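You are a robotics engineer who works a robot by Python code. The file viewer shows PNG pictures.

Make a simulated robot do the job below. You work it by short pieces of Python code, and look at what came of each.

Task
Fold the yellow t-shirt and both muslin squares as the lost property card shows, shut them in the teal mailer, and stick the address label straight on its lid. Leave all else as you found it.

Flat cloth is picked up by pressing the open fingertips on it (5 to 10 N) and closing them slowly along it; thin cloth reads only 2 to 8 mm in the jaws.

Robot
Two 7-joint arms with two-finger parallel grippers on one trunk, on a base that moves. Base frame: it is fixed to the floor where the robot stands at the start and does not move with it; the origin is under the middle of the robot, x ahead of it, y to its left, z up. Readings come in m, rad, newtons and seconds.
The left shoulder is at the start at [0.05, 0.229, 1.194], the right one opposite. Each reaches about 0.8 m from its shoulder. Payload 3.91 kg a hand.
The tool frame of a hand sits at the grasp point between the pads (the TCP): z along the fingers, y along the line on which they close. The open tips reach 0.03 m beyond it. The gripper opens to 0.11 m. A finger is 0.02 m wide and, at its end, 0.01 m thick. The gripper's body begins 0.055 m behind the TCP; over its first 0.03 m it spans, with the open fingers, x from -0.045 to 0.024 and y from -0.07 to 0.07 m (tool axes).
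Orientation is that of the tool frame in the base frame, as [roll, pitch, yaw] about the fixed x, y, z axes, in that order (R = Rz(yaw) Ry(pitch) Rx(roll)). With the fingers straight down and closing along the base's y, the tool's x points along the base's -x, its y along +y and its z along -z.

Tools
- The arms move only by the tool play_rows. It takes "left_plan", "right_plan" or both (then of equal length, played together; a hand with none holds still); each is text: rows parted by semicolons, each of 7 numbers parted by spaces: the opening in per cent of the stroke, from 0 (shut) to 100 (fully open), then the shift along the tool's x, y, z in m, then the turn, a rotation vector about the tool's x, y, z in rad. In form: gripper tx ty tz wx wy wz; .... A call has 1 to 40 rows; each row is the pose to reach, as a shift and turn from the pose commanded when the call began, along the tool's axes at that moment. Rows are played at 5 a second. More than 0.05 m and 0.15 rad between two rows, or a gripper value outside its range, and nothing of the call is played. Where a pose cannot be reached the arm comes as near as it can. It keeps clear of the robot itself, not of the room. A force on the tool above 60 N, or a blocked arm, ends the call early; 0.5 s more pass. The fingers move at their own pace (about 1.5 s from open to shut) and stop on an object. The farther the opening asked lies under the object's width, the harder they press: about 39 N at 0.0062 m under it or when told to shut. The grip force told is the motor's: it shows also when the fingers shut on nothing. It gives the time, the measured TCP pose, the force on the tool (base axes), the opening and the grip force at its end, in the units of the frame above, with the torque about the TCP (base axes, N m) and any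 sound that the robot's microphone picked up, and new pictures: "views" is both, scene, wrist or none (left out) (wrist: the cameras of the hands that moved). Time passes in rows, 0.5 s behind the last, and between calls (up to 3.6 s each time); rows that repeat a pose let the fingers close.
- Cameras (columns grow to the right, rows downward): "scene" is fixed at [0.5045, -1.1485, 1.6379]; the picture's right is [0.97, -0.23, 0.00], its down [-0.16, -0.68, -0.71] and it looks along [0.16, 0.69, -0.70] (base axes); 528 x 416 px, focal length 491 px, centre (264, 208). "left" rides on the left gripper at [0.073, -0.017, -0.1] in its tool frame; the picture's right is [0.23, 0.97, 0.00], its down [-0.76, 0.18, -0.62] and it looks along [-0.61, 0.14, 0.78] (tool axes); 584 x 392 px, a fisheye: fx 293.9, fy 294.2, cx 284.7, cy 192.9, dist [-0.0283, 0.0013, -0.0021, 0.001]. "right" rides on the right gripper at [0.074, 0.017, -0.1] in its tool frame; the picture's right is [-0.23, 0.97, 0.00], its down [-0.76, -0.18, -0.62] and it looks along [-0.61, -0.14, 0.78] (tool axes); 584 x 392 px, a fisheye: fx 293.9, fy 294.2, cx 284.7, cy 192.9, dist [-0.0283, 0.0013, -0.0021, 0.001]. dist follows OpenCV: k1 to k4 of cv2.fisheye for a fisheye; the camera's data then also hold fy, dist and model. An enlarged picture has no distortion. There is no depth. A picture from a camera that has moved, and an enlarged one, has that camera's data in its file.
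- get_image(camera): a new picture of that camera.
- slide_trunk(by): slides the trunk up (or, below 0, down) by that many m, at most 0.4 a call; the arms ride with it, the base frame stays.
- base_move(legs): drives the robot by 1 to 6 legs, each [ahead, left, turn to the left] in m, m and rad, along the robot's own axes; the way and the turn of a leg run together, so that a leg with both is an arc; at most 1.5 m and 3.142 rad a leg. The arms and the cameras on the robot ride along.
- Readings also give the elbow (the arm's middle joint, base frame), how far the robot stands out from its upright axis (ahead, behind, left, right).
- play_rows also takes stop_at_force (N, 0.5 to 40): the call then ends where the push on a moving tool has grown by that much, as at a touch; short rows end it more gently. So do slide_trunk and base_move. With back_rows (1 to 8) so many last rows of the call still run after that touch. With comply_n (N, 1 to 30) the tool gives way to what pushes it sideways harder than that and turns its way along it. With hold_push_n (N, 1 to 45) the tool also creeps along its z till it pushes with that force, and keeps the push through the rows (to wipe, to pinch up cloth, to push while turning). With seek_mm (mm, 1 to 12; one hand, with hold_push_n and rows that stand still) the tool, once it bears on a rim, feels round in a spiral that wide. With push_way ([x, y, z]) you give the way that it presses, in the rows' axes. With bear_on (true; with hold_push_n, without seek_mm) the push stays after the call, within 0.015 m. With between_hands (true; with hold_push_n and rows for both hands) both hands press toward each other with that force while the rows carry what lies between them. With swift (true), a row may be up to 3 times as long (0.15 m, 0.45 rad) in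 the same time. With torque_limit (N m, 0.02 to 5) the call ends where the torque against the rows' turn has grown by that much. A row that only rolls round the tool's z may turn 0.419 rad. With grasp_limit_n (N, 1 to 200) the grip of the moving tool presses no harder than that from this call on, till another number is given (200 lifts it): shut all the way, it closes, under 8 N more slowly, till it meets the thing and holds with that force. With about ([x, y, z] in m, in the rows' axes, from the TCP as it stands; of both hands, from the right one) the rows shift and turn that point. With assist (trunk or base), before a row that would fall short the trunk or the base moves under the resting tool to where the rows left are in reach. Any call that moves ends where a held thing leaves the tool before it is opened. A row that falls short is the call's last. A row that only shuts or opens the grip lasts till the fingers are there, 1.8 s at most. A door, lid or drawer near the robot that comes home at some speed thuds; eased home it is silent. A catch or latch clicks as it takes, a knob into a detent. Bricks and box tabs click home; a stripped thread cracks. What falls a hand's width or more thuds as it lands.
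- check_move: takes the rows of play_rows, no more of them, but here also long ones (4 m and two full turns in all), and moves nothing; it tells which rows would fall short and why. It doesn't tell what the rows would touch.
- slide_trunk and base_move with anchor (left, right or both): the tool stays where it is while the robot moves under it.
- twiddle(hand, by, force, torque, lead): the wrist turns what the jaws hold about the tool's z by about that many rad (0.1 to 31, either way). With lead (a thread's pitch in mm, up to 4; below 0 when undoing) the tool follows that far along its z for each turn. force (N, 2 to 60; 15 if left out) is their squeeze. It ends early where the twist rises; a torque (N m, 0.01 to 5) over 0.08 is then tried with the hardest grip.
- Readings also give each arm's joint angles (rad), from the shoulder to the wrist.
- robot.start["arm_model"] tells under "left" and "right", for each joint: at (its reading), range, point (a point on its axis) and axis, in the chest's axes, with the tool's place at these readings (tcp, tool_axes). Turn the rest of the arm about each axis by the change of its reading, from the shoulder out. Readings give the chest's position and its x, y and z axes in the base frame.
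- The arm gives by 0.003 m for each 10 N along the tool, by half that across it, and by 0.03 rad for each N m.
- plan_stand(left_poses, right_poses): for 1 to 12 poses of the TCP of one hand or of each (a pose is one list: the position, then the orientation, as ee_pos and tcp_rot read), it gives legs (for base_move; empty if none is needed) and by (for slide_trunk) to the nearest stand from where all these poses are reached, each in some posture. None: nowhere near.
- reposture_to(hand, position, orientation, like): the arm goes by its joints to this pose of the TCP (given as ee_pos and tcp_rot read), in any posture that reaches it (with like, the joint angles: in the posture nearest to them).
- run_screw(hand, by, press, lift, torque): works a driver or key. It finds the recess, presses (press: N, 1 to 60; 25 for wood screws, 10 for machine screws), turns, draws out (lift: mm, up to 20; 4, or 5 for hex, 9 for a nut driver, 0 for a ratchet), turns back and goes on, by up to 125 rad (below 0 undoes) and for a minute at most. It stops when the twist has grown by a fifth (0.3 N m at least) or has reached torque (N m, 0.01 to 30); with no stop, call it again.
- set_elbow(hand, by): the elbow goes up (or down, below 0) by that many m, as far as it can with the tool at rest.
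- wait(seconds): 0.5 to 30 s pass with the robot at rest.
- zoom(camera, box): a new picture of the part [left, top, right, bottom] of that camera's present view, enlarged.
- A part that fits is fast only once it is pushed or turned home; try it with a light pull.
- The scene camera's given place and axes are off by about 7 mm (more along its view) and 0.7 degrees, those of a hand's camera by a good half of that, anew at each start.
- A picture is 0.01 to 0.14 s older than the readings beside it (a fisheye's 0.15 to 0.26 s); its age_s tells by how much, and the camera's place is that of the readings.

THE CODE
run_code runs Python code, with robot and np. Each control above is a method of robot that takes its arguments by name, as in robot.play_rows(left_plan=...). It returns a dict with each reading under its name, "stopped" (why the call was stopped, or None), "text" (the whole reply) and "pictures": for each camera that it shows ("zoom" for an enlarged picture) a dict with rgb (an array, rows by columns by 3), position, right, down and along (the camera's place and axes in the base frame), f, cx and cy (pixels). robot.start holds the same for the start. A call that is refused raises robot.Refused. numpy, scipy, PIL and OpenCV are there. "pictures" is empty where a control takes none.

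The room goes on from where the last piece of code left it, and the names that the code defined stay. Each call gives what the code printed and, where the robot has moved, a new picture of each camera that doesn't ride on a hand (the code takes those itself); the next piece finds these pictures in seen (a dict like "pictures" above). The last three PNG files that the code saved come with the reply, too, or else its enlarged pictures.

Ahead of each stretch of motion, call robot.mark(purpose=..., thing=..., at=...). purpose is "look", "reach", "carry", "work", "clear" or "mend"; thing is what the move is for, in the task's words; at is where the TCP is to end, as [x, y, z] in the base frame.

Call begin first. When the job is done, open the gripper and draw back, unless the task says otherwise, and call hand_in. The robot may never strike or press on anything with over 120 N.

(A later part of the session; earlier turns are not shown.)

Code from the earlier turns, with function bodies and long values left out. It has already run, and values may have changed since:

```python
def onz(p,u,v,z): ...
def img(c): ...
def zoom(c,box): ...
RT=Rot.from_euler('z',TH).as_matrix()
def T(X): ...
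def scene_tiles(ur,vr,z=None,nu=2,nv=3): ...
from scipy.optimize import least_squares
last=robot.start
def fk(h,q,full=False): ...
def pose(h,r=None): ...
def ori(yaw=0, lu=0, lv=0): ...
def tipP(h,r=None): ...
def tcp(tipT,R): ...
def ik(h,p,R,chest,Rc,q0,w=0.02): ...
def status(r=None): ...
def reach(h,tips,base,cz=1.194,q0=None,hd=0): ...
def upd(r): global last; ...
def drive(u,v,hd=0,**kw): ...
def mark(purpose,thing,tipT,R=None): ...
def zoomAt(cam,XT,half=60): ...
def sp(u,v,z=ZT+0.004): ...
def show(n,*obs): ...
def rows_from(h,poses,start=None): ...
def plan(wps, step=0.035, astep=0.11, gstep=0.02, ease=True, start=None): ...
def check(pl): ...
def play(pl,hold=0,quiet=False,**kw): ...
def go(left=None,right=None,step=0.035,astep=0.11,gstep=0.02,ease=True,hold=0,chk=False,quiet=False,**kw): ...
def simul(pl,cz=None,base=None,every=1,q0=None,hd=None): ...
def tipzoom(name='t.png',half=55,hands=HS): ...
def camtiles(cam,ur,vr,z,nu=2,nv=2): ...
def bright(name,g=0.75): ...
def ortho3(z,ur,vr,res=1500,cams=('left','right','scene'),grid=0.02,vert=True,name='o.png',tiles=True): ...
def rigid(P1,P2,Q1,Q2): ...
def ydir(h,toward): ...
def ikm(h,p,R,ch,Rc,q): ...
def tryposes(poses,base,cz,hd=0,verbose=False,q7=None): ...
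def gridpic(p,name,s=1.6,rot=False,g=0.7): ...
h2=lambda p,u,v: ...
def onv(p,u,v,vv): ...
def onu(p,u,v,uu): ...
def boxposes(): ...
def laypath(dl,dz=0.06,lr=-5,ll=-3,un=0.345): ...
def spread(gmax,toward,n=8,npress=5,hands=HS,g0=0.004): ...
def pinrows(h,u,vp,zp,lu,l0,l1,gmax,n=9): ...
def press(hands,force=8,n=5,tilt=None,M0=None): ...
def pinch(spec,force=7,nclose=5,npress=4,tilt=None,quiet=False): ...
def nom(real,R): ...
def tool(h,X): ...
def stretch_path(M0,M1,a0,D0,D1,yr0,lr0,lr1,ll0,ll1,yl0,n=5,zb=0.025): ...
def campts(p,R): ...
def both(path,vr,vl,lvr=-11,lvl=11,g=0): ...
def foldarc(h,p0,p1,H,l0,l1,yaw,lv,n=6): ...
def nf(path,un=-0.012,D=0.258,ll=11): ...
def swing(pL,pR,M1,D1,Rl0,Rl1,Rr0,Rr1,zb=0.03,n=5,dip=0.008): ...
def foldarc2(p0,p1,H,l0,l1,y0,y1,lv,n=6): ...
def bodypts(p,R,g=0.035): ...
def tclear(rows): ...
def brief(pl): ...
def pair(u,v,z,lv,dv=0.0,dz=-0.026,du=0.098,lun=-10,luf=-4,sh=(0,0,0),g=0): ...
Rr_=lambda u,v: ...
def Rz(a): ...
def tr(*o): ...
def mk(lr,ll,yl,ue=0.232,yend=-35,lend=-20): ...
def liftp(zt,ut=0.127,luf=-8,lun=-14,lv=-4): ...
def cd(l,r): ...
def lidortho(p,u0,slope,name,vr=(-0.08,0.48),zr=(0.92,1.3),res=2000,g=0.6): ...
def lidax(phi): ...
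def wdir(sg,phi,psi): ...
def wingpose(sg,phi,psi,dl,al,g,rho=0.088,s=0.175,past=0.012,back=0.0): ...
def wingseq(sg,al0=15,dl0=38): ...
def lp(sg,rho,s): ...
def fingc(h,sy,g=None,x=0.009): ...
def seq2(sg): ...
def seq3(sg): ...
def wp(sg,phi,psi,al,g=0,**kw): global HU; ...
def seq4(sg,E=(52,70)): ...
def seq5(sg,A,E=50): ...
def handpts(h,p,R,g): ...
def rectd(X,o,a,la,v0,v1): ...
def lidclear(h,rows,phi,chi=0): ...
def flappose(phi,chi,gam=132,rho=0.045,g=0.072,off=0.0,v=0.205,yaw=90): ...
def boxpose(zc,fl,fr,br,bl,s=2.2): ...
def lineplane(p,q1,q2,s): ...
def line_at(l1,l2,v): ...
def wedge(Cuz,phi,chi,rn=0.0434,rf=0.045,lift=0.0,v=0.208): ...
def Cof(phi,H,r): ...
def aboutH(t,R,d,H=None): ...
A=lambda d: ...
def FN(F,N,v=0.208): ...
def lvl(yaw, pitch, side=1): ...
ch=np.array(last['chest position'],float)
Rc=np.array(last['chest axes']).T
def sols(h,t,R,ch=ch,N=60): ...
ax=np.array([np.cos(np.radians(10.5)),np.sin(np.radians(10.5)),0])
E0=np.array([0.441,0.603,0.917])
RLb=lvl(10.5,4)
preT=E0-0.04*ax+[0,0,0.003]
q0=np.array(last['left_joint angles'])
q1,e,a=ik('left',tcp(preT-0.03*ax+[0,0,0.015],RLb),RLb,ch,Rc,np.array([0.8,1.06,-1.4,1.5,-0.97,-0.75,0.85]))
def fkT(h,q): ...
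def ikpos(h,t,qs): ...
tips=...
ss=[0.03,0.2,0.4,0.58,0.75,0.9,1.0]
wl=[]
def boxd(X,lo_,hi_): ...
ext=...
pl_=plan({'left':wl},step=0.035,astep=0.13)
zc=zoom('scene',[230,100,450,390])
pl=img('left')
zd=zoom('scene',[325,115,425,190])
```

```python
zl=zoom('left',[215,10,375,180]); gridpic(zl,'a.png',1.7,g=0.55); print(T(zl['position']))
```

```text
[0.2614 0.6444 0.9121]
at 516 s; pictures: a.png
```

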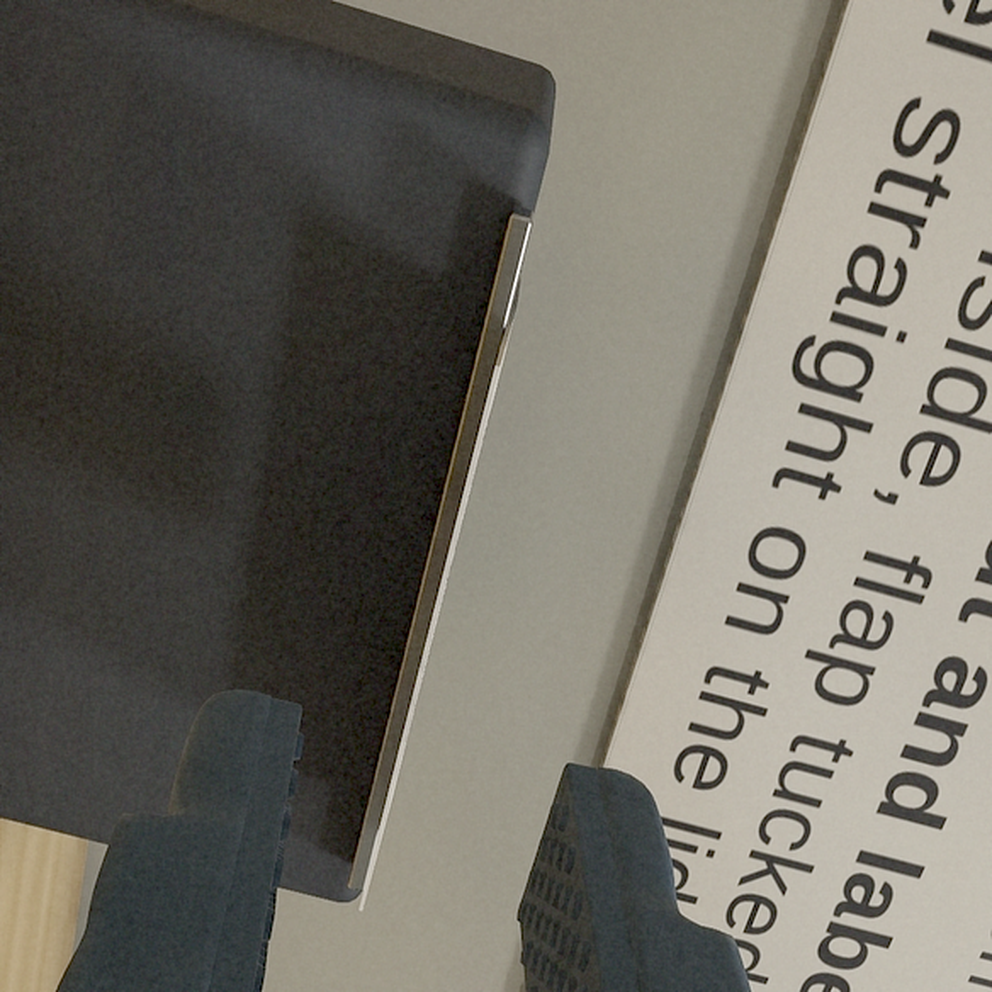

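```python
fu=tr((zd,200/2.2,326/2.2),(zl,519/1.7,915/1.7)); fl_=tr((zd,163/2.2,387/2.2),(zl,300/1.7,705/1.7))
g=last['left_finger_gap']; ru=fingc('left',1,g,-0.009); rl=fingc('left',-1,g,0.009)
print(fu,ru,fl_,rl); off=((ru-fu)+(rl-fl_))/2; print('off',off,ru-fu,rl-fl_)
NL=tr((zd,318/2.2,255/2.2),(zl,501/1.7,367/1.7))+off; NR=tr((zd,377/2.2,476/2.2),(zl,362/1.7,909/1.7))+off
BL_=tr((zd,421/2.2,222/2.2),(zl,530/1.7,217/1.7))+off
print(NL,NR,np.linalg.norm(NL-NR),'mid',(NL+NR)/2,'bar',BL_,'overhang',(BL_-(NL+NR)/2)@ax)
print('tip',tipP('left'),'hand yaw',np.degrees(np.arctan2(*(RT.T@pose('left')[1][:,2])[[1,0]])))
a=T(onz(zd,0/2.2,320/2.2,0.93)); b=T(onz(zd,200/2.2,326/2.2,0.924)); 
```

```text
[0.4139 0.5835 0.9287] [0.4051 0.5878 0.9321] [0.4093 0.6023 0.8986] [0.3999 0.6051 0.9048]
off [-0.0091  0.0036  0.0048] [-0.0088  0.0043  0.0034] [-0.0094  0.0028  0.0062]
[0.43   0.6415 0.9158] [0.4441 0.5665 0.9153] 0.07632626360042213 mid [0.437  0.604  0.9156] bar [0.4517 0.6578 0.9152] overhang 0.024239609955366746
tip [0.4025 0.5965 0.9185] hand yaw 10.130012821506394
at 516 s; pictures: none, as the robot has not moved
```

```python
E0=np.array([0.437,0.604,0.9153]); RLb=lvl(10.5,2); GT=E0+0.018*ax
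mark('reach','address label',GT,RLb)
go(left=[(GT-0.02*ax+[0,0,0.0005],RLb,0.02),(GT,RLb,0.016)],step=0.01,quiet=True)
Fb=np.array(last['left_ft_force'])
go(left=[(GT,RLb,0.0)],gstep=0.006,hold=2,grasp_limit_n=25)
print('dF',RT.T@(np.array(last['left_ft_force'])-Fb))
zl=zoom('left',[215,10,375,180]); gridpic(zl,'a.png',1.7,g=0.55); zd=zoom('scene',[325,115,425,190]); gridpic(zd,'b.png',2.2,g=0.6)
```

```text
left joints allow a turn about the tool's z of: [4.189, -2.269]
left tip [0.4551 0.6067 0.9158] z [ 0.98  0.18 -0.03] x [-0.18  0.98  0.  ] gap 0.0 grip 39.1 F [-0.1 -2.3  2. ] 
    q [ 0.7   1.04 -1.32  1.34 -1.06 -0.75  0.9 ] elb [0.002 0.632 1.094]
right tip [ 0.2752 -0.0399  1.0703] z [ 0.57  0.23 -0.79] x [0.74 0.27 0.61] gap 0.0217 grip 0.1 F [0.8 0.1 1.3] 
    q [ 2.24  1.08 -2.23  2.37 -1.97  0.91  1.07] elb [ 0.016 -0.35   1.313]
base [-0.1659  0.1472] -0.1 chest z 1.2229 t 518.9 stopped None
dF [0.  0.  2.4]
at 519 s; pictures: scene, a.png, b.png
```

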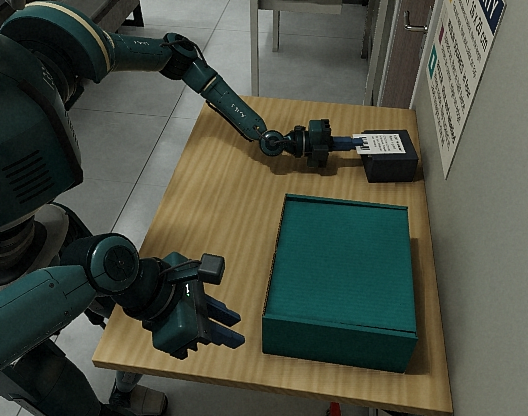

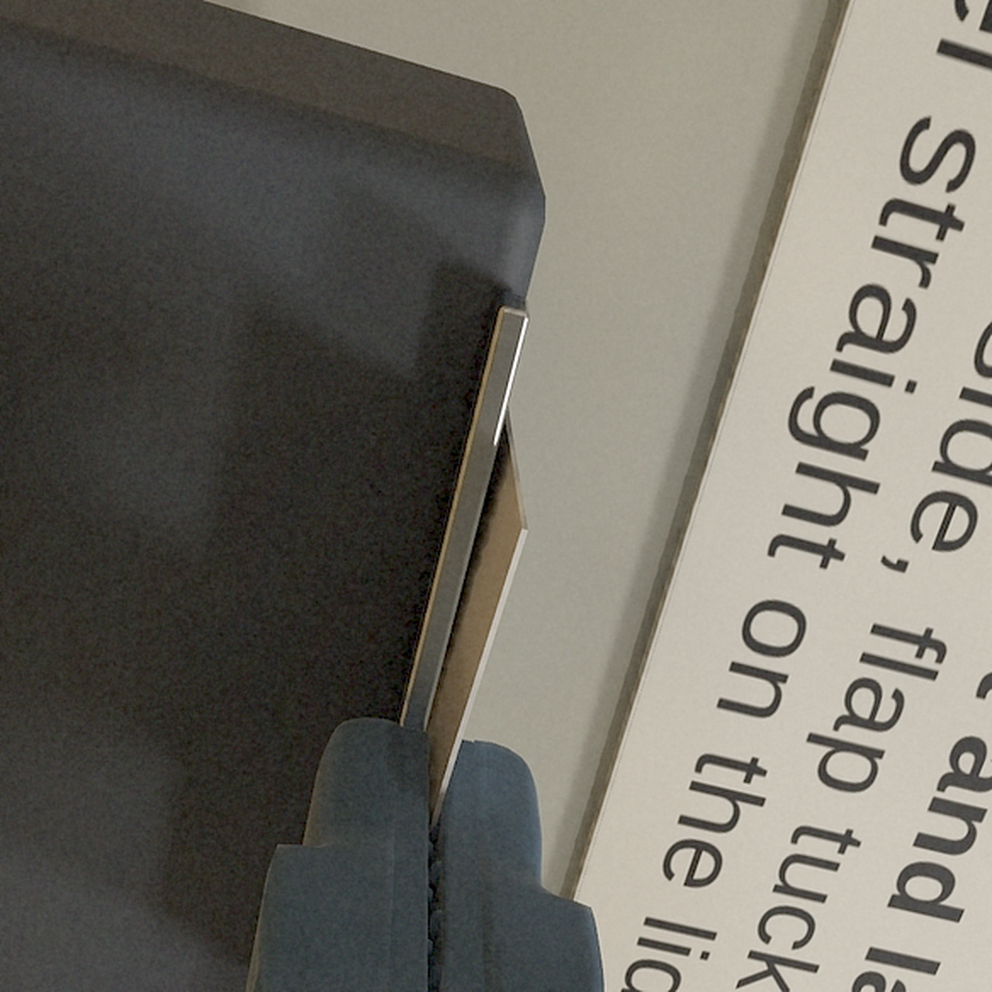

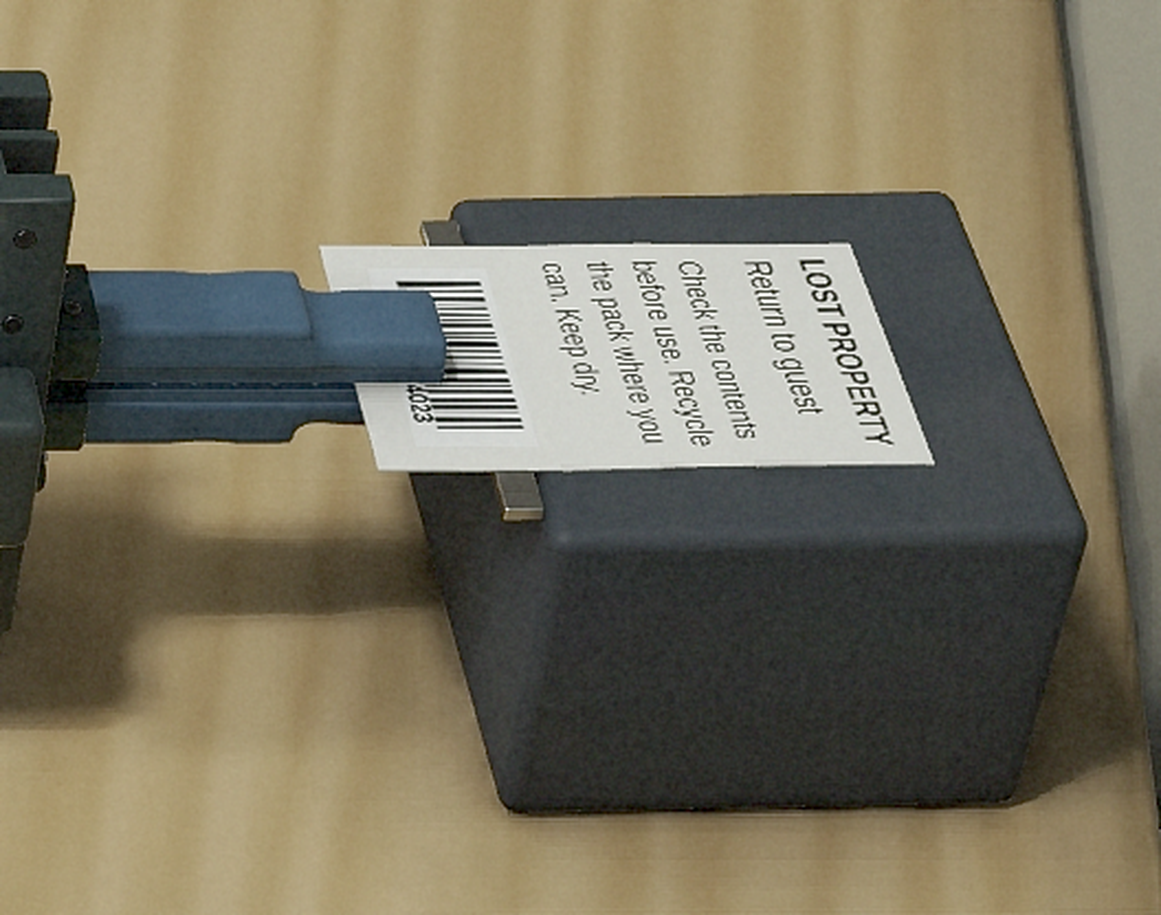

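```python
mark('carry','address label',GT-0.012*ax+[0,0,0.03],RLb)
go(left=[(GT+[0,0,0.008]-0.002*ax,RLb,0),(GT-0.012*ax+[0,0,0.03],RLb,0)],step=0.006,stop_at_force=10)
print('dF',RT.T@(np.array(last['left_ft_force'])-Fb))
zl=zoom('left',[215,10,375,180]); gridpic(zl,'a.png',1.7,g=0.55); zd=zoom('scene',[325,110,425,185]); gridpic(zd,'b.png',2.2,g=0.6)
```

```text
left joints allow a turn about the tool's z of: [4.014, -6.283]
left tip [0.4426 0.6055 0.9444] z [ 0.98  0.18 -0.04] x [-0.18  0.98 -0.  ] gap 0.0 grip 38.7 F [-0.1 -2.1 -0.5] 
    q [ 0.71  1.13 -1.3   1.49 -0.96 -0.75  0.81] elb [-0.014  0.647  1.113]
right tip [ 0.2755 -0.0397  1.0703] z [ 0.57  0.23 -0.79] x [0.74 0.27 0.61] gap 0.0217 grip 0.0 F [0.8 0.1 1.4] 
    q [ 2.24  1.08 -2.23  2.37 -1.97  0.91  1.07] elb [ 0.016 -0.35   1.313]
base [-0.1659  0.1472] -0.1 chest z 1.2229 t 520.8 stopped None
dF [ 0.0205  0.2227 -0.1   ]
at 521 s; pictures: scene, a.png, b.png
```

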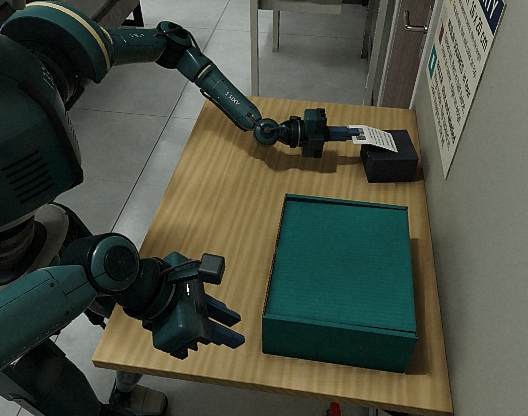

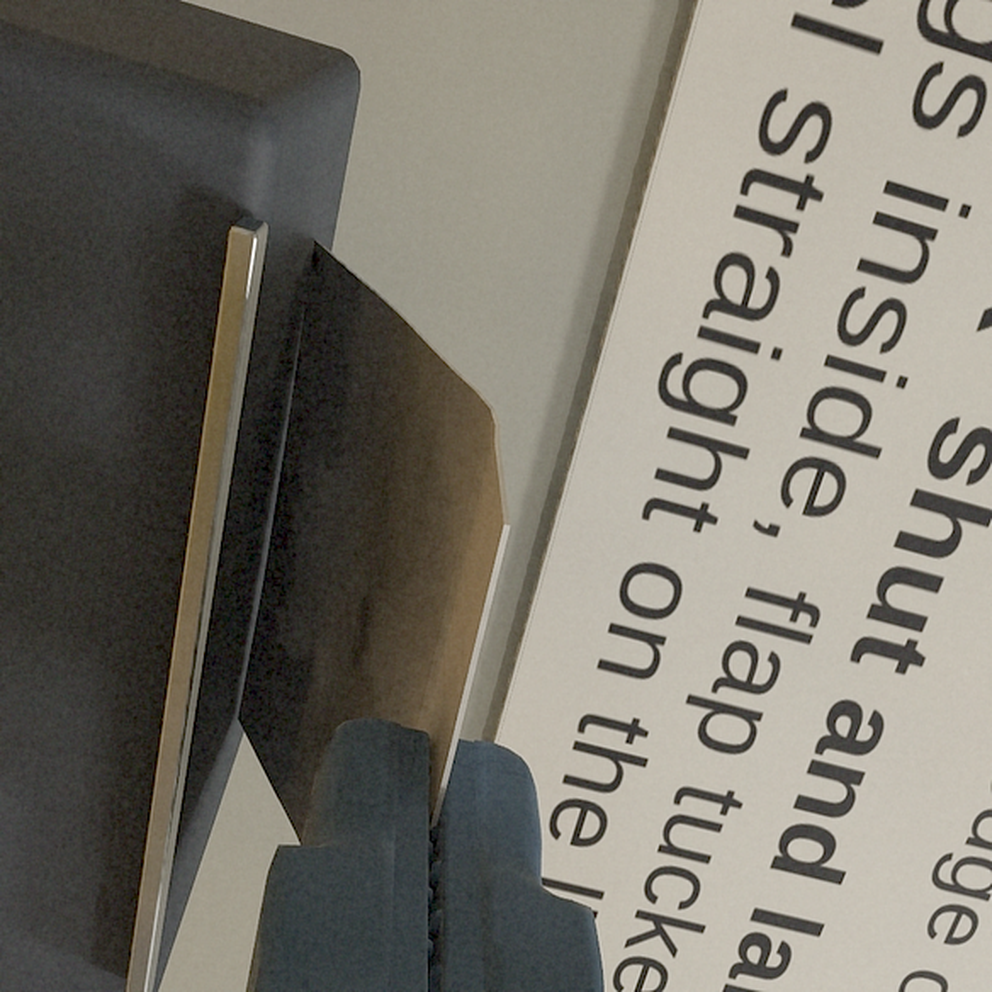

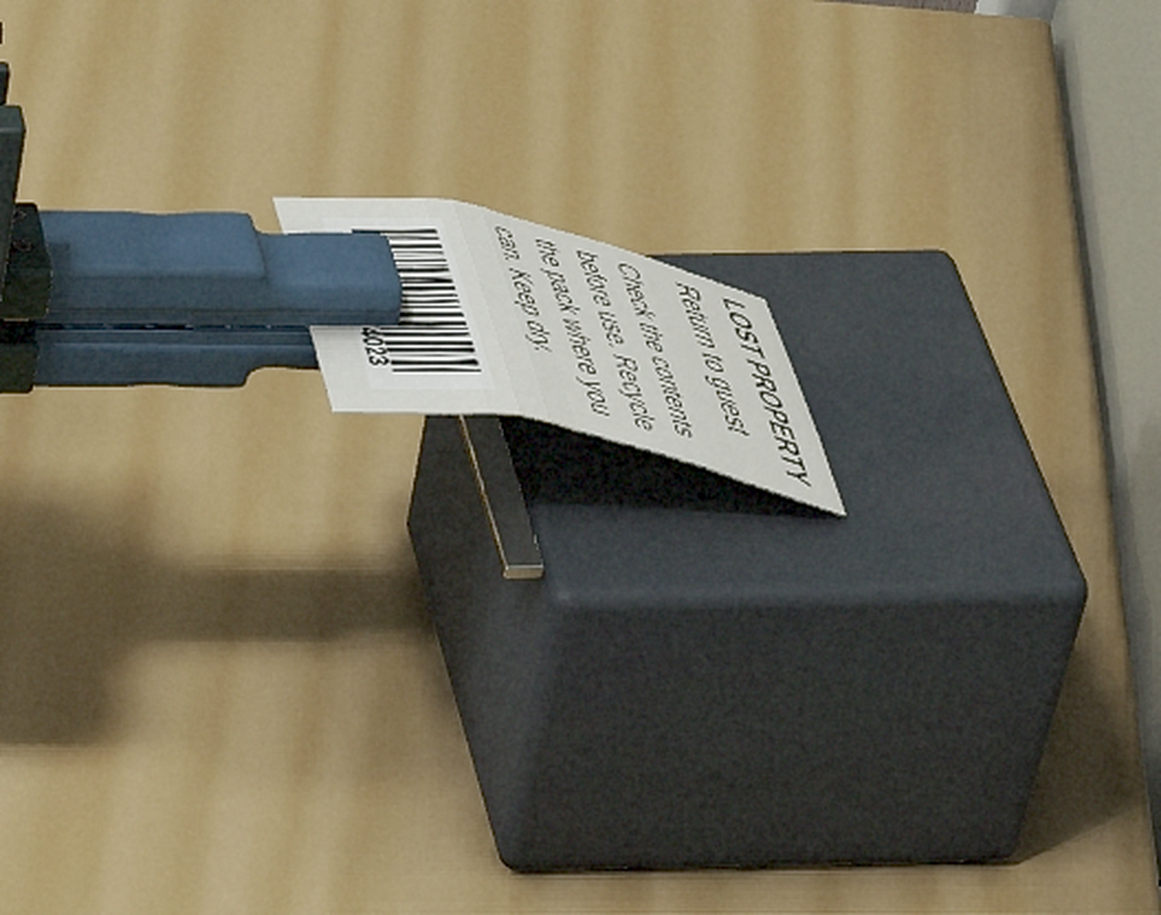

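```python
wl=[((0.428,0.602,0.985),lvl(10,2),0),((0.405,0.56,1.03),lvl(8,2),0)]
go(left=wl,step=0.018)
zl=zoom('left',[165,10,375,200]); gridpic(zl,'a.png',1.7,g=0.55); zd=zoom('scene',[305,70,425,170]); gridpic(zd,'b.png',2.2,g=0.6)
```

```text
left joints allow a turn about the tool's z of: [3.665, -5.411]
left tip [0.4053 0.5608 1.0312] z [ 0.99  0.14 -0.04] x [-0.14  0.99 -0.01] gap 0.0 grip 38.4 F [-0.1 -2.1 -0.5] 
    q [ 0.75  1.34 -1.25  1.9  -0.69 -0.81  0.52] elb [-0.048  0.672  1.161]
right tip [ 0.2755 -0.0398  1.0703] z [ 0.57  0.23 -0.79] x [0.74 0.27 0.61] gap 0.0217 grip 0.1 F [ 0.8 -0.   1.5] 
    q [ 2.24  1.08 -2.23  2.37 -1.97  0.91  1.07] elb [ 0.016 -0.35   1.313]
base [-0.1659  0.1472] -0.1 chest z 1.2229 t 522.6 stopped None
at 523 s; pictures: scene, a.png, b.png
```

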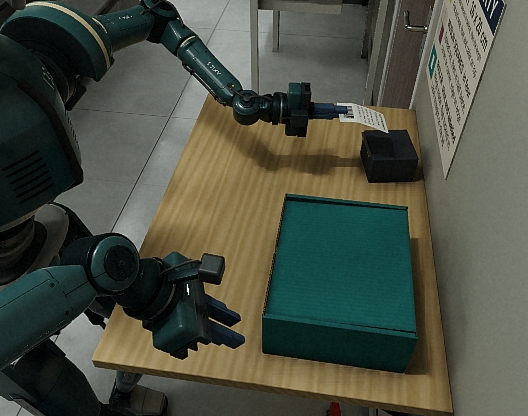

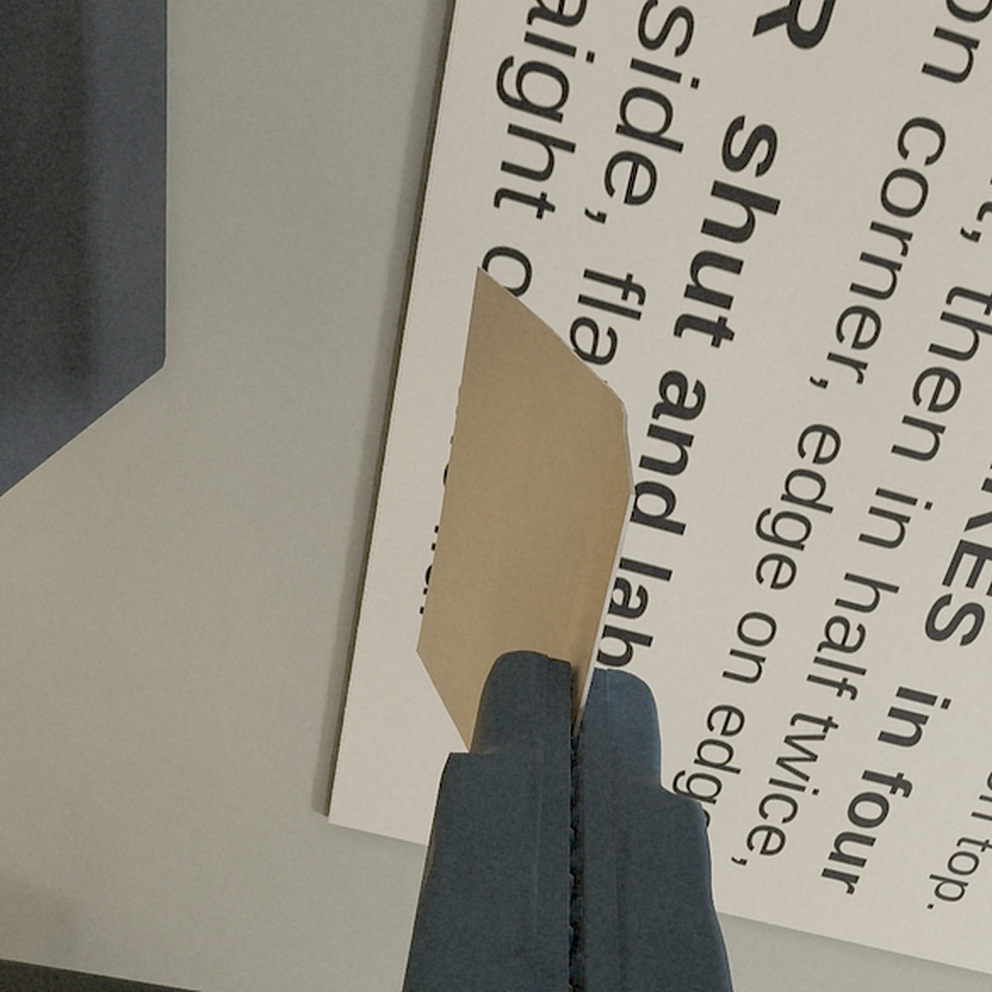

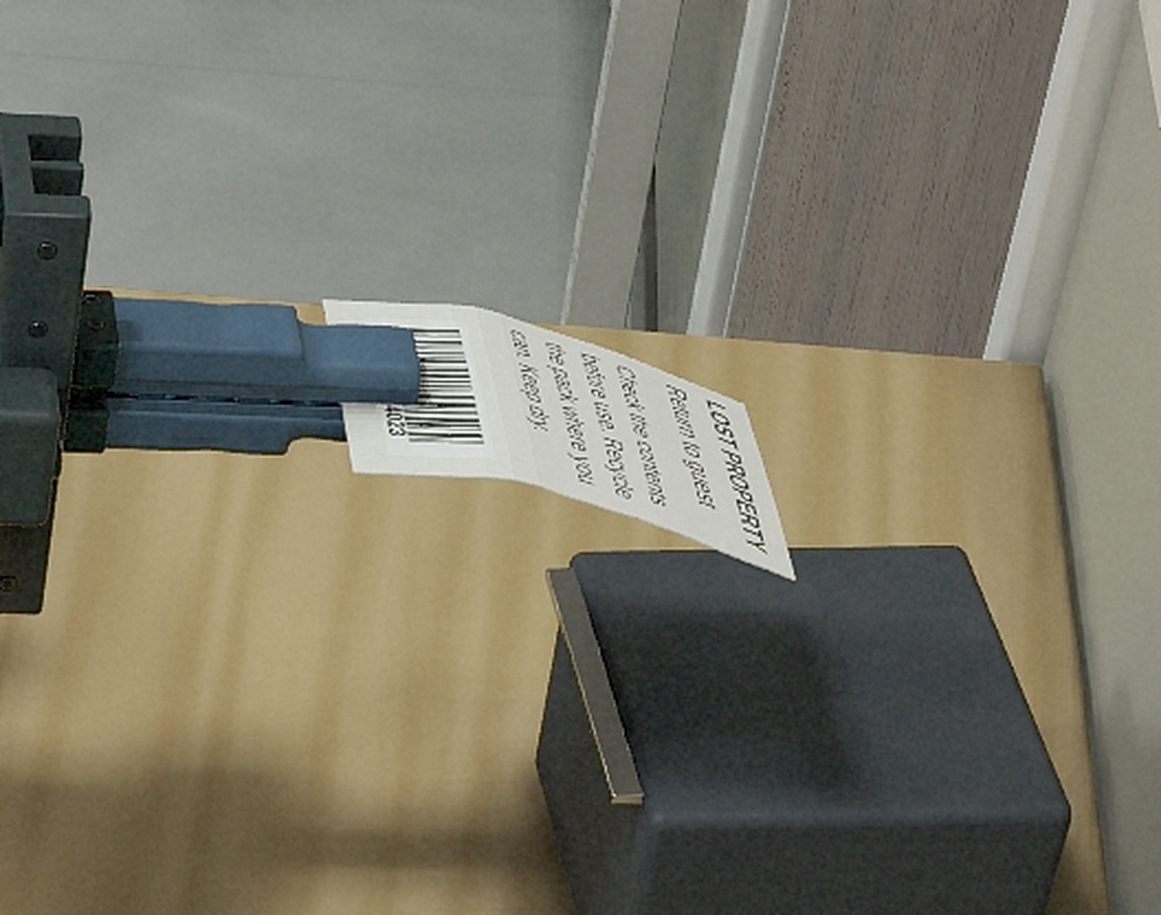

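```python
zm=zoom('scene',[250,185,430,380]); gridpic(zm,'a.png',2.2,g=0.55)
for n,a,b in [('NL',(323,299),(631,494)),('FL',(745,402),(477,267)),('FR',(795,580),(416,650))]:
    print(n,tr((zd,a[0]/2.2,a[1]/2.2),(zl,b[0]/1.7,b[1]/1.7)))
print('finger',tr((zd,416/2.2,403/2.2),(zl,600/1.7,690/1.7)),tipP('left'))
```

```text
NL [0.3902 0.594  1.0266]
FL [0.499  0.6084 0.9977]
FR [0.5093 0.5328 0.9979]
finger [0.4152 0.5612 1.0266] [0.4053 0.5608 1.0312]
at 523 s; pictures: a.png
```

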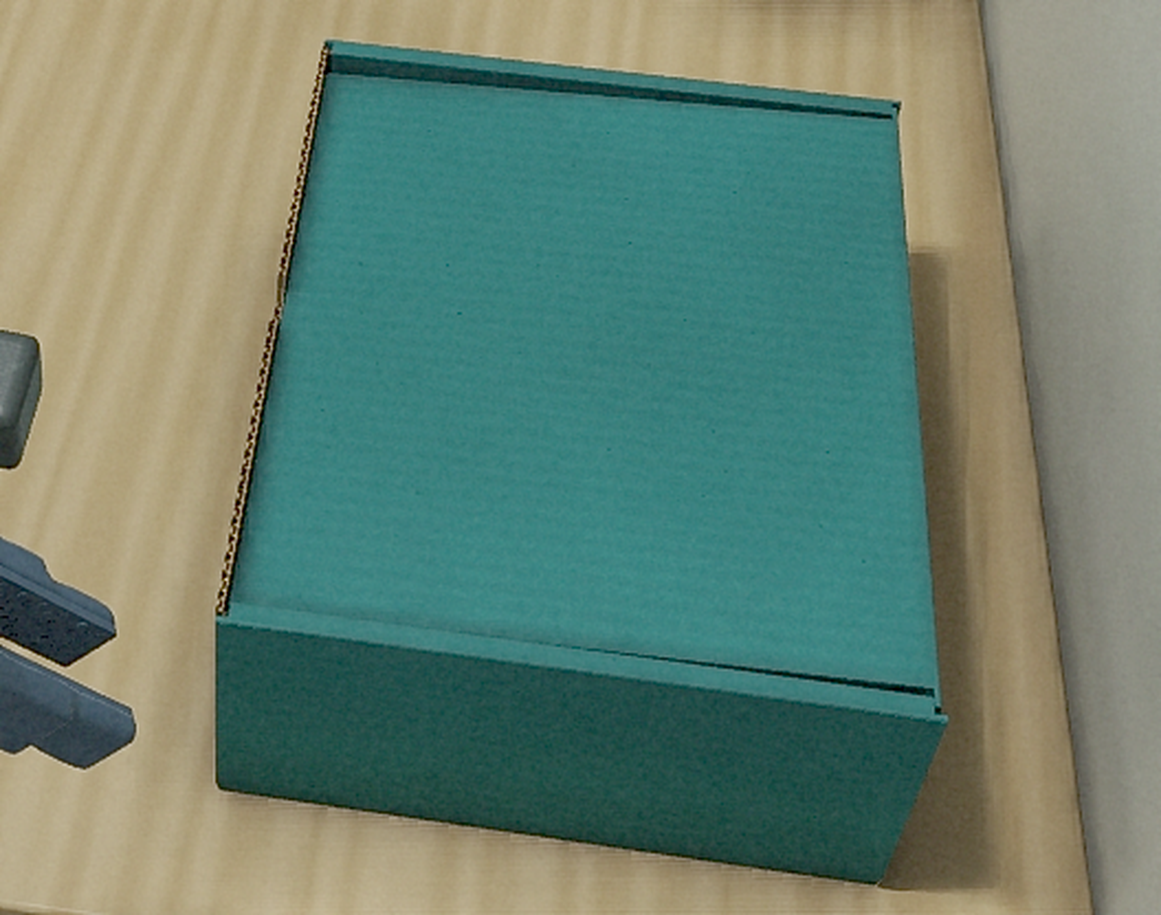

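```python
P=boxpose(zm,(325,41),(216,621),(948,721),(901,103)); P=np.array(P); Cs=P.mean(0); print('centre scene',Cs)
print('left side',np.degrees(np.arctan2((P[3]-P[0])[1],(P[3]-P[0])[0])))
# label in the hand, by the scene camera: far edge direction
FLs=T(onz(zd,745/2.2,402/2.2,0.9977)); FRs=T(onz(zd,795/2.2,580/2.2,0.9977)); NLs=T(onz(zd,323/2.2,299/2.2,1.0266)); NRs=T(onz(zd,353/2.2,472/2.2,1.0266))
print('label yaw by far edge',np.degrees(np.arctan2(-(FLs-FRs)[0],(FLs-FRs)[1])),'near edge',np.degrees(np.arctan2(-(NLs-NRs)[0],(NLs-NRs)[1])),'axis',np.degrees(np.arctan2(*((FLs+FRs-NLs-NRs))[[1,0]])))
print('hand yaw',np.degrees(np.arctan2(*(RT.T@pose('left')[1][:,2])[[1,0]])),'near mid',(NLs+NRs)/2,'far mid',(FLs+FRs)/2)
```

```text
FL [0.3017 0.3539 0.949 ]
FR [0.2971 0.055  0.949 ]
BR [0.5455 0.0513 0.949 ]
BL [0.549  0.3503 0.949 ]
yaw -0.8754581545731006 -0.6709477282290776 -0.8403142913637789
centre scene [0.4233 0.2026 0.949 ]
left side -0.8412568386014244
label yaw by far edge 7.412759953568875 near edge 7.590745764845379 axis 6.914355745281988
hand yaw 8.00487605239475 near mid [0.3949 0.551  1.0266] far mid [0.5029 0.5641 0.9977]
at 523 s; pictures: none, as the robot has not moved
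```

```python
wl=[((0.39,0.42,1.04),lvl(4.5,4),0),((0.382,0.27,1.03),lvl(1,8),0),((0.381,0.2095,1.012),lvl(-0.1,10),0)]
pl_=plan({'left':wl},step=0.025,astep=0.08); b=brief(pl_); print(b); simul(pl_,every=5)
print('mailer',[round(float(boxd(handpts('left',*r),(0.292,0.058,0.84),(0.543,0.361,0.957))),3) for r in pl_['left']])
print('elbows/right hand',last['right_elbow'])
```

```text
(16, 'every row is in reach')
left 0 [0.404 0.55  1.032] err 0.000 0.00 [ 0.76  1.33 -1.26  1.93 -0.67 -0.83  0.49] elb [-0.05  0.67  1.16]
left 5 [0.391 0.433 1.04 ] err 0.000 0.00 [ 0.8   1.14 -1.29  2.11 -0.53 -1.06  0.19] elb [-0.    0.65  1.12]
left 10 [0.383 0.311 1.034] err 0.000 0.00 [ 0.84  0.81 -1.34  2.13 -0.46 -1.3  -0.02] elb [0.06 0.58 1.07]
left 15 [0.381 0.21  1.012] err 0.000 0.00 [ 0.85  0.49 -1.39  1.98 -0.46 -1.42 -0.1 ] elb [0.1  0.5  1.04]
mailer [0.128, 0.109, 0.087, 0.066, 0.046, 0.027, 0.02, 0.02, 0.02, 0.019, 0.018, 0.017, 0.015, 0.011, 0.008, 0.007]
elbows/right hand [0.1939, -0.9899, 1.3131]
at 523 s; pictures: scene
```

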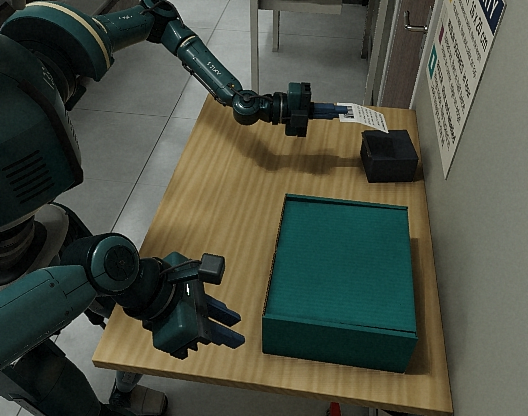

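```python
mark('carry','address label',(0.369,0.2095,0.965),lvl(-0.1,12))
play(pl_)
zm=zoom('scene',[250,185,430,380]); gridpic(zm,'a.png',2.2,g=0.55); zl=zoom('left',[120,0,400,230]); gridpic(zl,'b.png',1.7,g=0.55)
```

```text
left joints allow a turn about the tool's z of: [4.014, -3.142]
left tip [0.3798 0.2092 1.0102] z [ 0.99 -0.   -0.17] x [0.   1.   0.01] gap 0.0 grip 38.8 F [ 0.2 -1.9 -0.5] 
    q [ 0.87  0.5  -1.42  1.98 -0.45 -1.43 -0.08] elb [0.103 0.504 1.044]
right tip [ 0.2754 -0.0397  1.0703] z [ 0.57  0.23 -0.79] x [0.74 0.27 0.61] gap 0.0217 grip 0.1 F [0.8 0.1 1.5] 
    q [ 2.24  1.08 -2.23  2.37 -1.97  0.91  1.07] elb [ 0.016 -0.35   1.313]
base [-0.1659  0.1472] -0.1 chest z 1.2231 t 526.2 stopped None
at 526 s; pictures: scene, a.png, b.png
```

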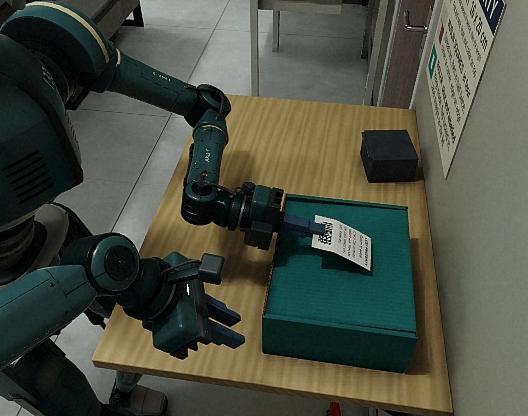

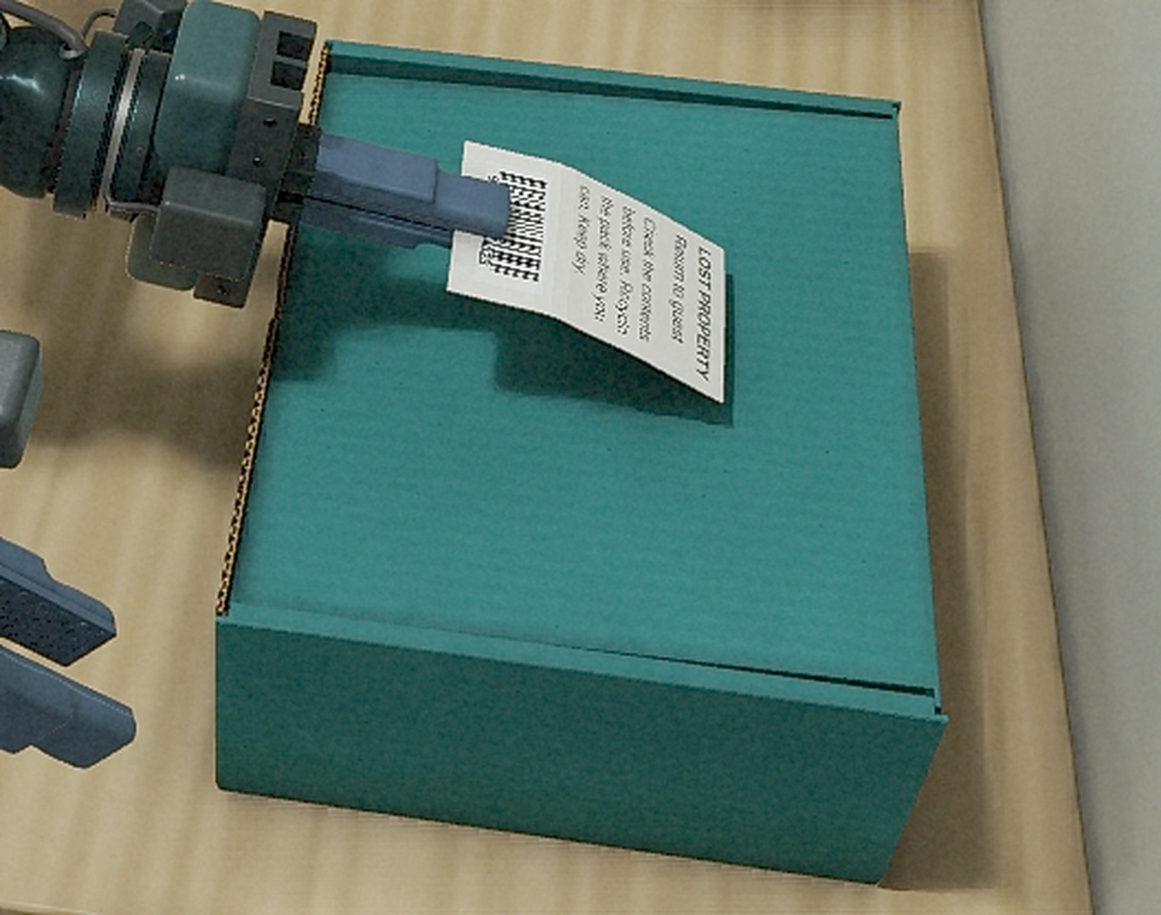

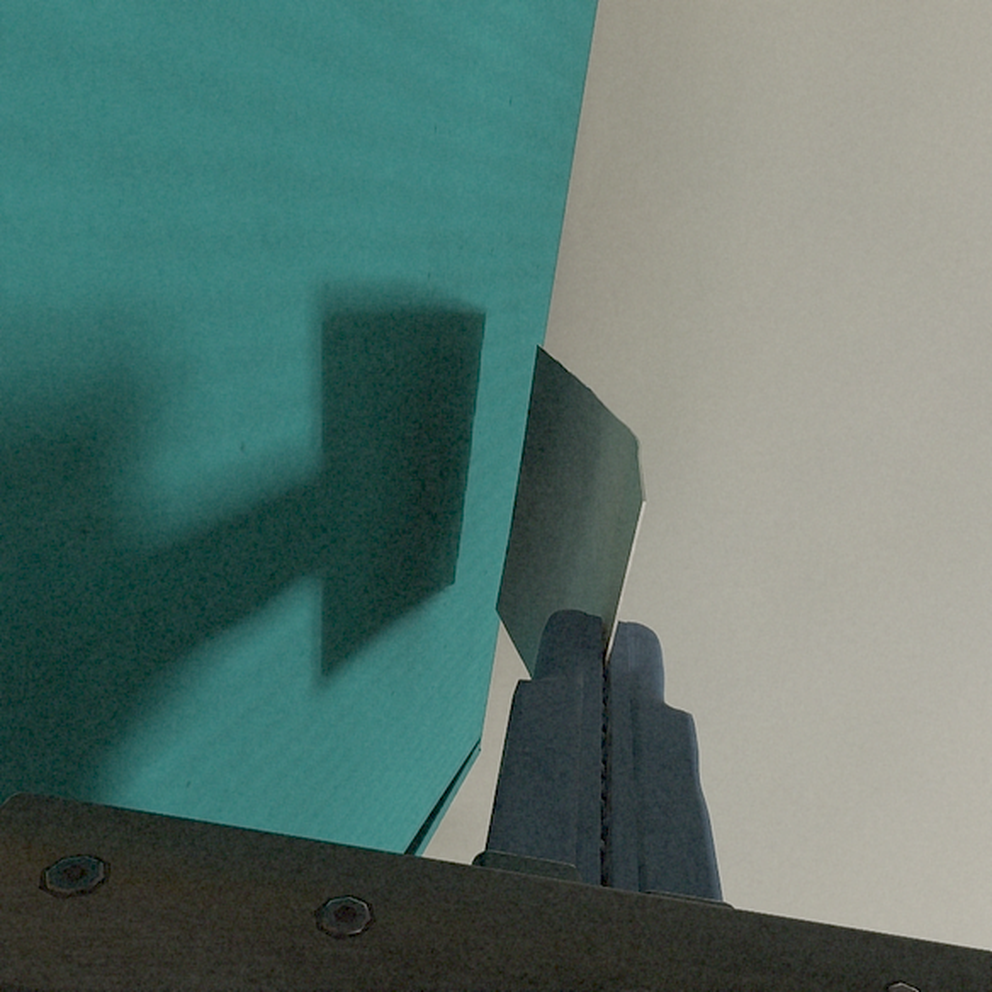

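```python
status()
```

```text
left tip [0.3798 0.2092 1.0102] z [ 0.99 -0.   -0.17] x [0.   1.   0.01] gap 0.0 grip 38.8 F [ 0.2 -1.9 -0.5] 
    q [ 0.87  0.5  -1.42  1.98 -0.45 -1.43 -0.08] elb [0.103 0.504 1.044]
right tip [ 0.2754 -0.0397  1.0703] z [ 0.57  0.23 -0.79] x [0.74 0.27 0.61] gap 0.0217 grip 0.1 F [0.8 0.1 1.5] 
    q [ 2.24  1.08 -2.23  2.37 -1.97  0.91  1.07] elb [ 0.016 -0.35   1.313]
base [-0.1659  0.1472] -0.1 chest z 1.2231 t 526.2 stopped None
at 526 s; pictures: none, as the robot has not moved
```

```python
zm=zoom('scene',[250,185,430,380]); gridpic(zm,'a.png',2.2)
li=img('left'); gridpic(li,'b.png',1.8)
ri=img('right'); gridpic(ri,'c.png',1.8)
print(zm['rgb'].shape)
```

```text
(416, 528, 3)
at 526 s; pictures: a.png, b.png, c.png
```

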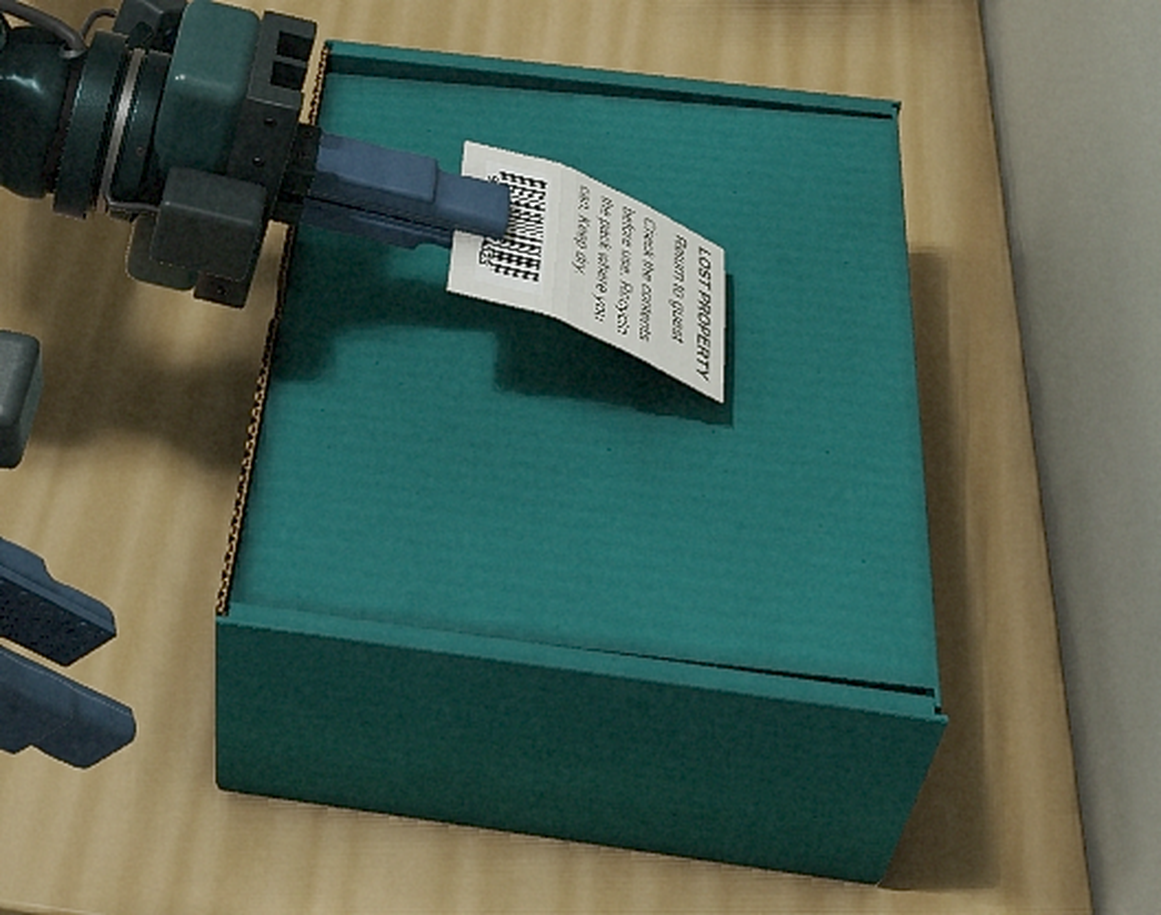

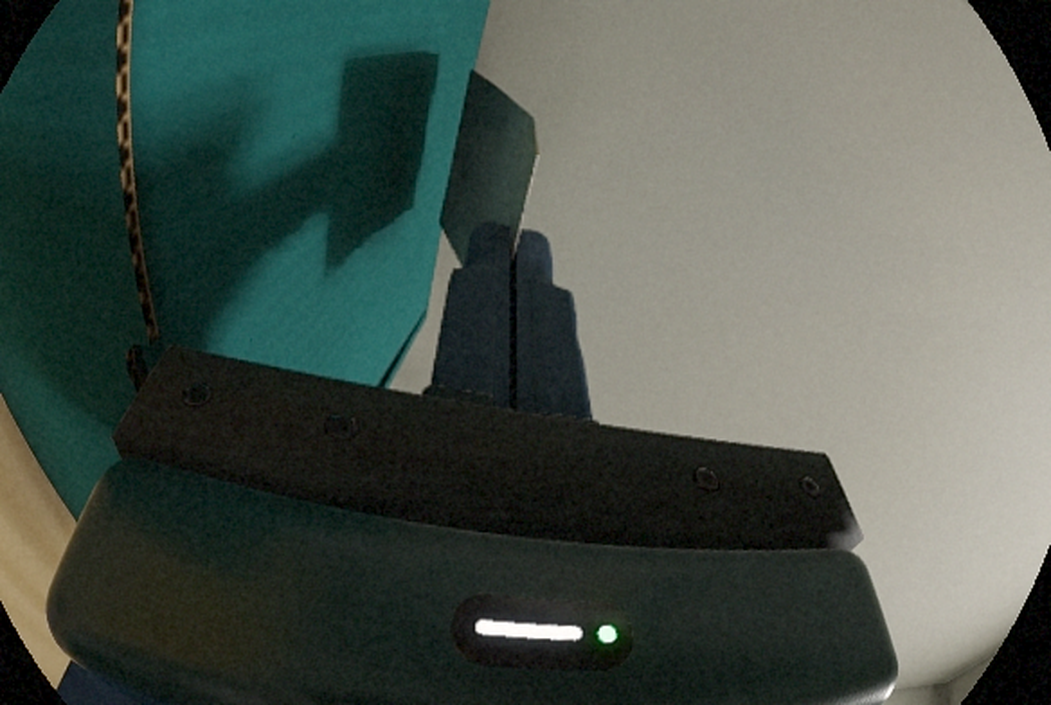

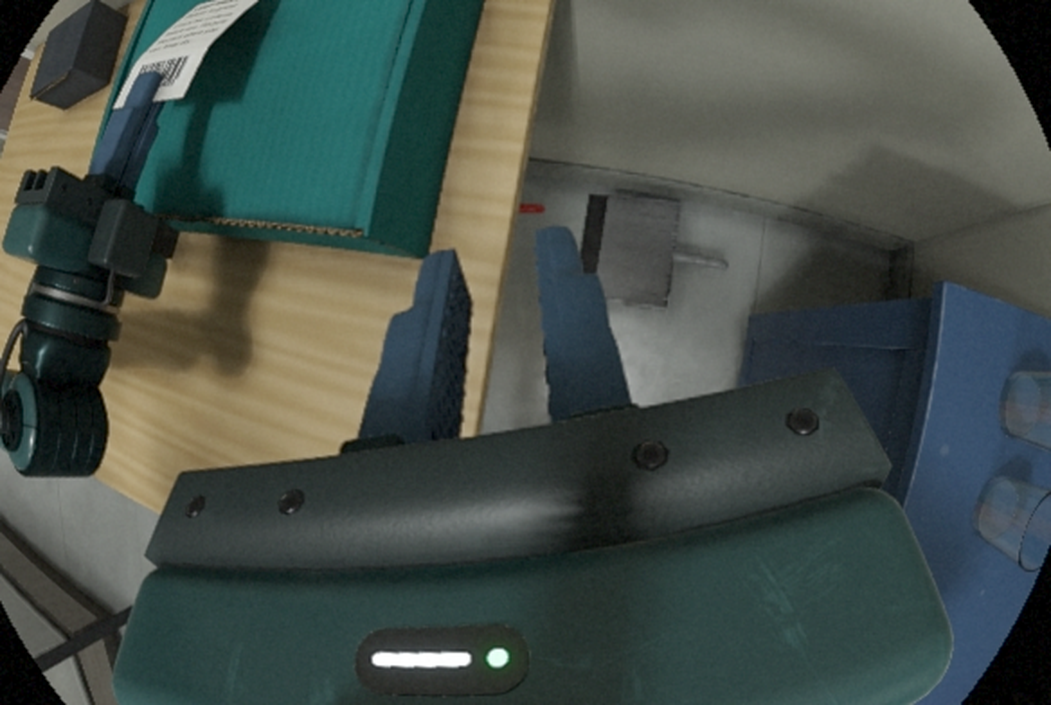

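```python
s=2.2
def P_(px,z): return T(onz(zm,px[0]/s,px[1]/s,z))
for z in (1.005,1.008,1.011):
    a,b=P_((465,141),z),P_((447,290),z); print('near',z,a.round(4),b.round(4),np.linalg.norm(a-b).round(4),np.degrees(np.arctan2(-(a-b)[0],(a-b)[1])).round(2),((a+b)/2).round(4))
for z in (0.955,0.96,0.965):
    a,b=P_((724,250),z),P_((724,403),z); print('far',z,a.round(4),b.round(4),np.linalg.norm(a-b).round(4),np.degrees(np.arctan2(-(a-b)[0],(a-b)[1])).round(2),((a+b)/2).round(4))
for z in (0.95,):
    C=[P_(p,z) for p in [(326,42),(216,613),(947,719),(901,102)]]
    print(np.round(C,4)); print('centre',np.mean(C,0).round(4))
    for i,j in((0,1),(3,2)):
        d=C[i]-C[j]; print(np.degrees(np.arctan2(-d[0],d[1])).round(2))
    for i,j in((3,0),(2,1)):
        d=C[i]-C[j]; print(np.degrees(np.arctan2(d[1],d[0])).round(2))
```

```text
near 1.005 [0.3663 0.2454 1.005 ] [0.3651 0.1688 1.005 ] 0.0766 -0.94 [0.3657 0.2071 1.005 ]
near 1.008 [0.3663 0.2424 1.008 ] [0.3651 0.1662 1.008 ] 0.0762 -0.94 [0.3657 0.2043 1.008 ]
near 1.011 [0.3663 0.2394 1.011 ] [0.3651 0.1635 1.011 ] 0.0759 -0.94 [0.3657 0.2015 1.011 ]
far 0.955 [0.4725 0.249  0.955 ] [0.4717 0.1716 0.955 ] 0.0774 -0.6 [0.4721 0.2103 0.955 ]
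far 0.96 [0.4717 0.2444 0.96  ] [0.4709 0.1676 0.96  ] 0.0769 -0.6 [0.4713 0.206  0.96  ]
far 0.965 [0.4709 0.2398 0.965 ] [0.4701 0.1635 0.965 ] 0.0763 -0.6 [0.4705 0.2016 0.965 ]
[[0.3023 0.3523 0.95  ]
 [0.2967 0.0575 0.95  ]
 [0.545  0.0514 0.95  ]
 [0.5488 0.3498 0.95  ]]
centre [0.4232 0.2028 0.95  ]
-1.08
-0.73
-0.57
-1.41
at 526 s; pictures: none, as the robot has not moved
```

```python
RP=ori(-180.5,-15,0)
Lw=[((0.381,0.2095,0.999),lvl(-0.1,10.5),0),((0.375,0.2095,0.985),lvl(-0.1,11.3),0),((0.371,0.2095,0.973),lvl(-0.1,12),0)]
Rw=[((0.35,0.05,1.065),ori(-168,-27,-9),0.028),((0.42,0.15,1.04),ori(-176,-19,-3),0.034),((0.447,0.208,0.995),RP,0.036)]
pl=plan({'left':Lw,'right':Rw})
print(brief(pl))
for i in range(len(pl['left'])):
    A=handpts('left',*pl['left'][i]); B=handpts('right',*pl['right'][i])
    d=np.linalg.norm(A[:,None]-B[None],axis=2).min()
    print(i,d.round(3),boxd(A,(0.292,0.058,0.84),(0.543,0.361,0.956)).round(4),boxd(B,(0.292,0.058,0.84),(0.543,0.361,0.956)).round(4),B[:,0].max().round(3))
```

```text
(11, 'every row is in reach')
0 0.15 0.0076 0.1304 0.321
1 0.129 0.0072 0.1179 0.345
2 0.104 0.0071 0.1092 0.372
3 0.078 0.0072 0.1054 0.399
4 0.056 0.0079 0.1011 0.424
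5 0.044 0.007 0.0955 0.448
6 0.044 0.0081 0.0884 0.472
7 0.055 0.0102 0.0794 0.492
8 0.057 0.012 0.0645 0.507
9 0.062 0.0097 0.0467 0.519
10 0.065 0.0072 0.0363 0.525
at 526 s; pictures: scene
```

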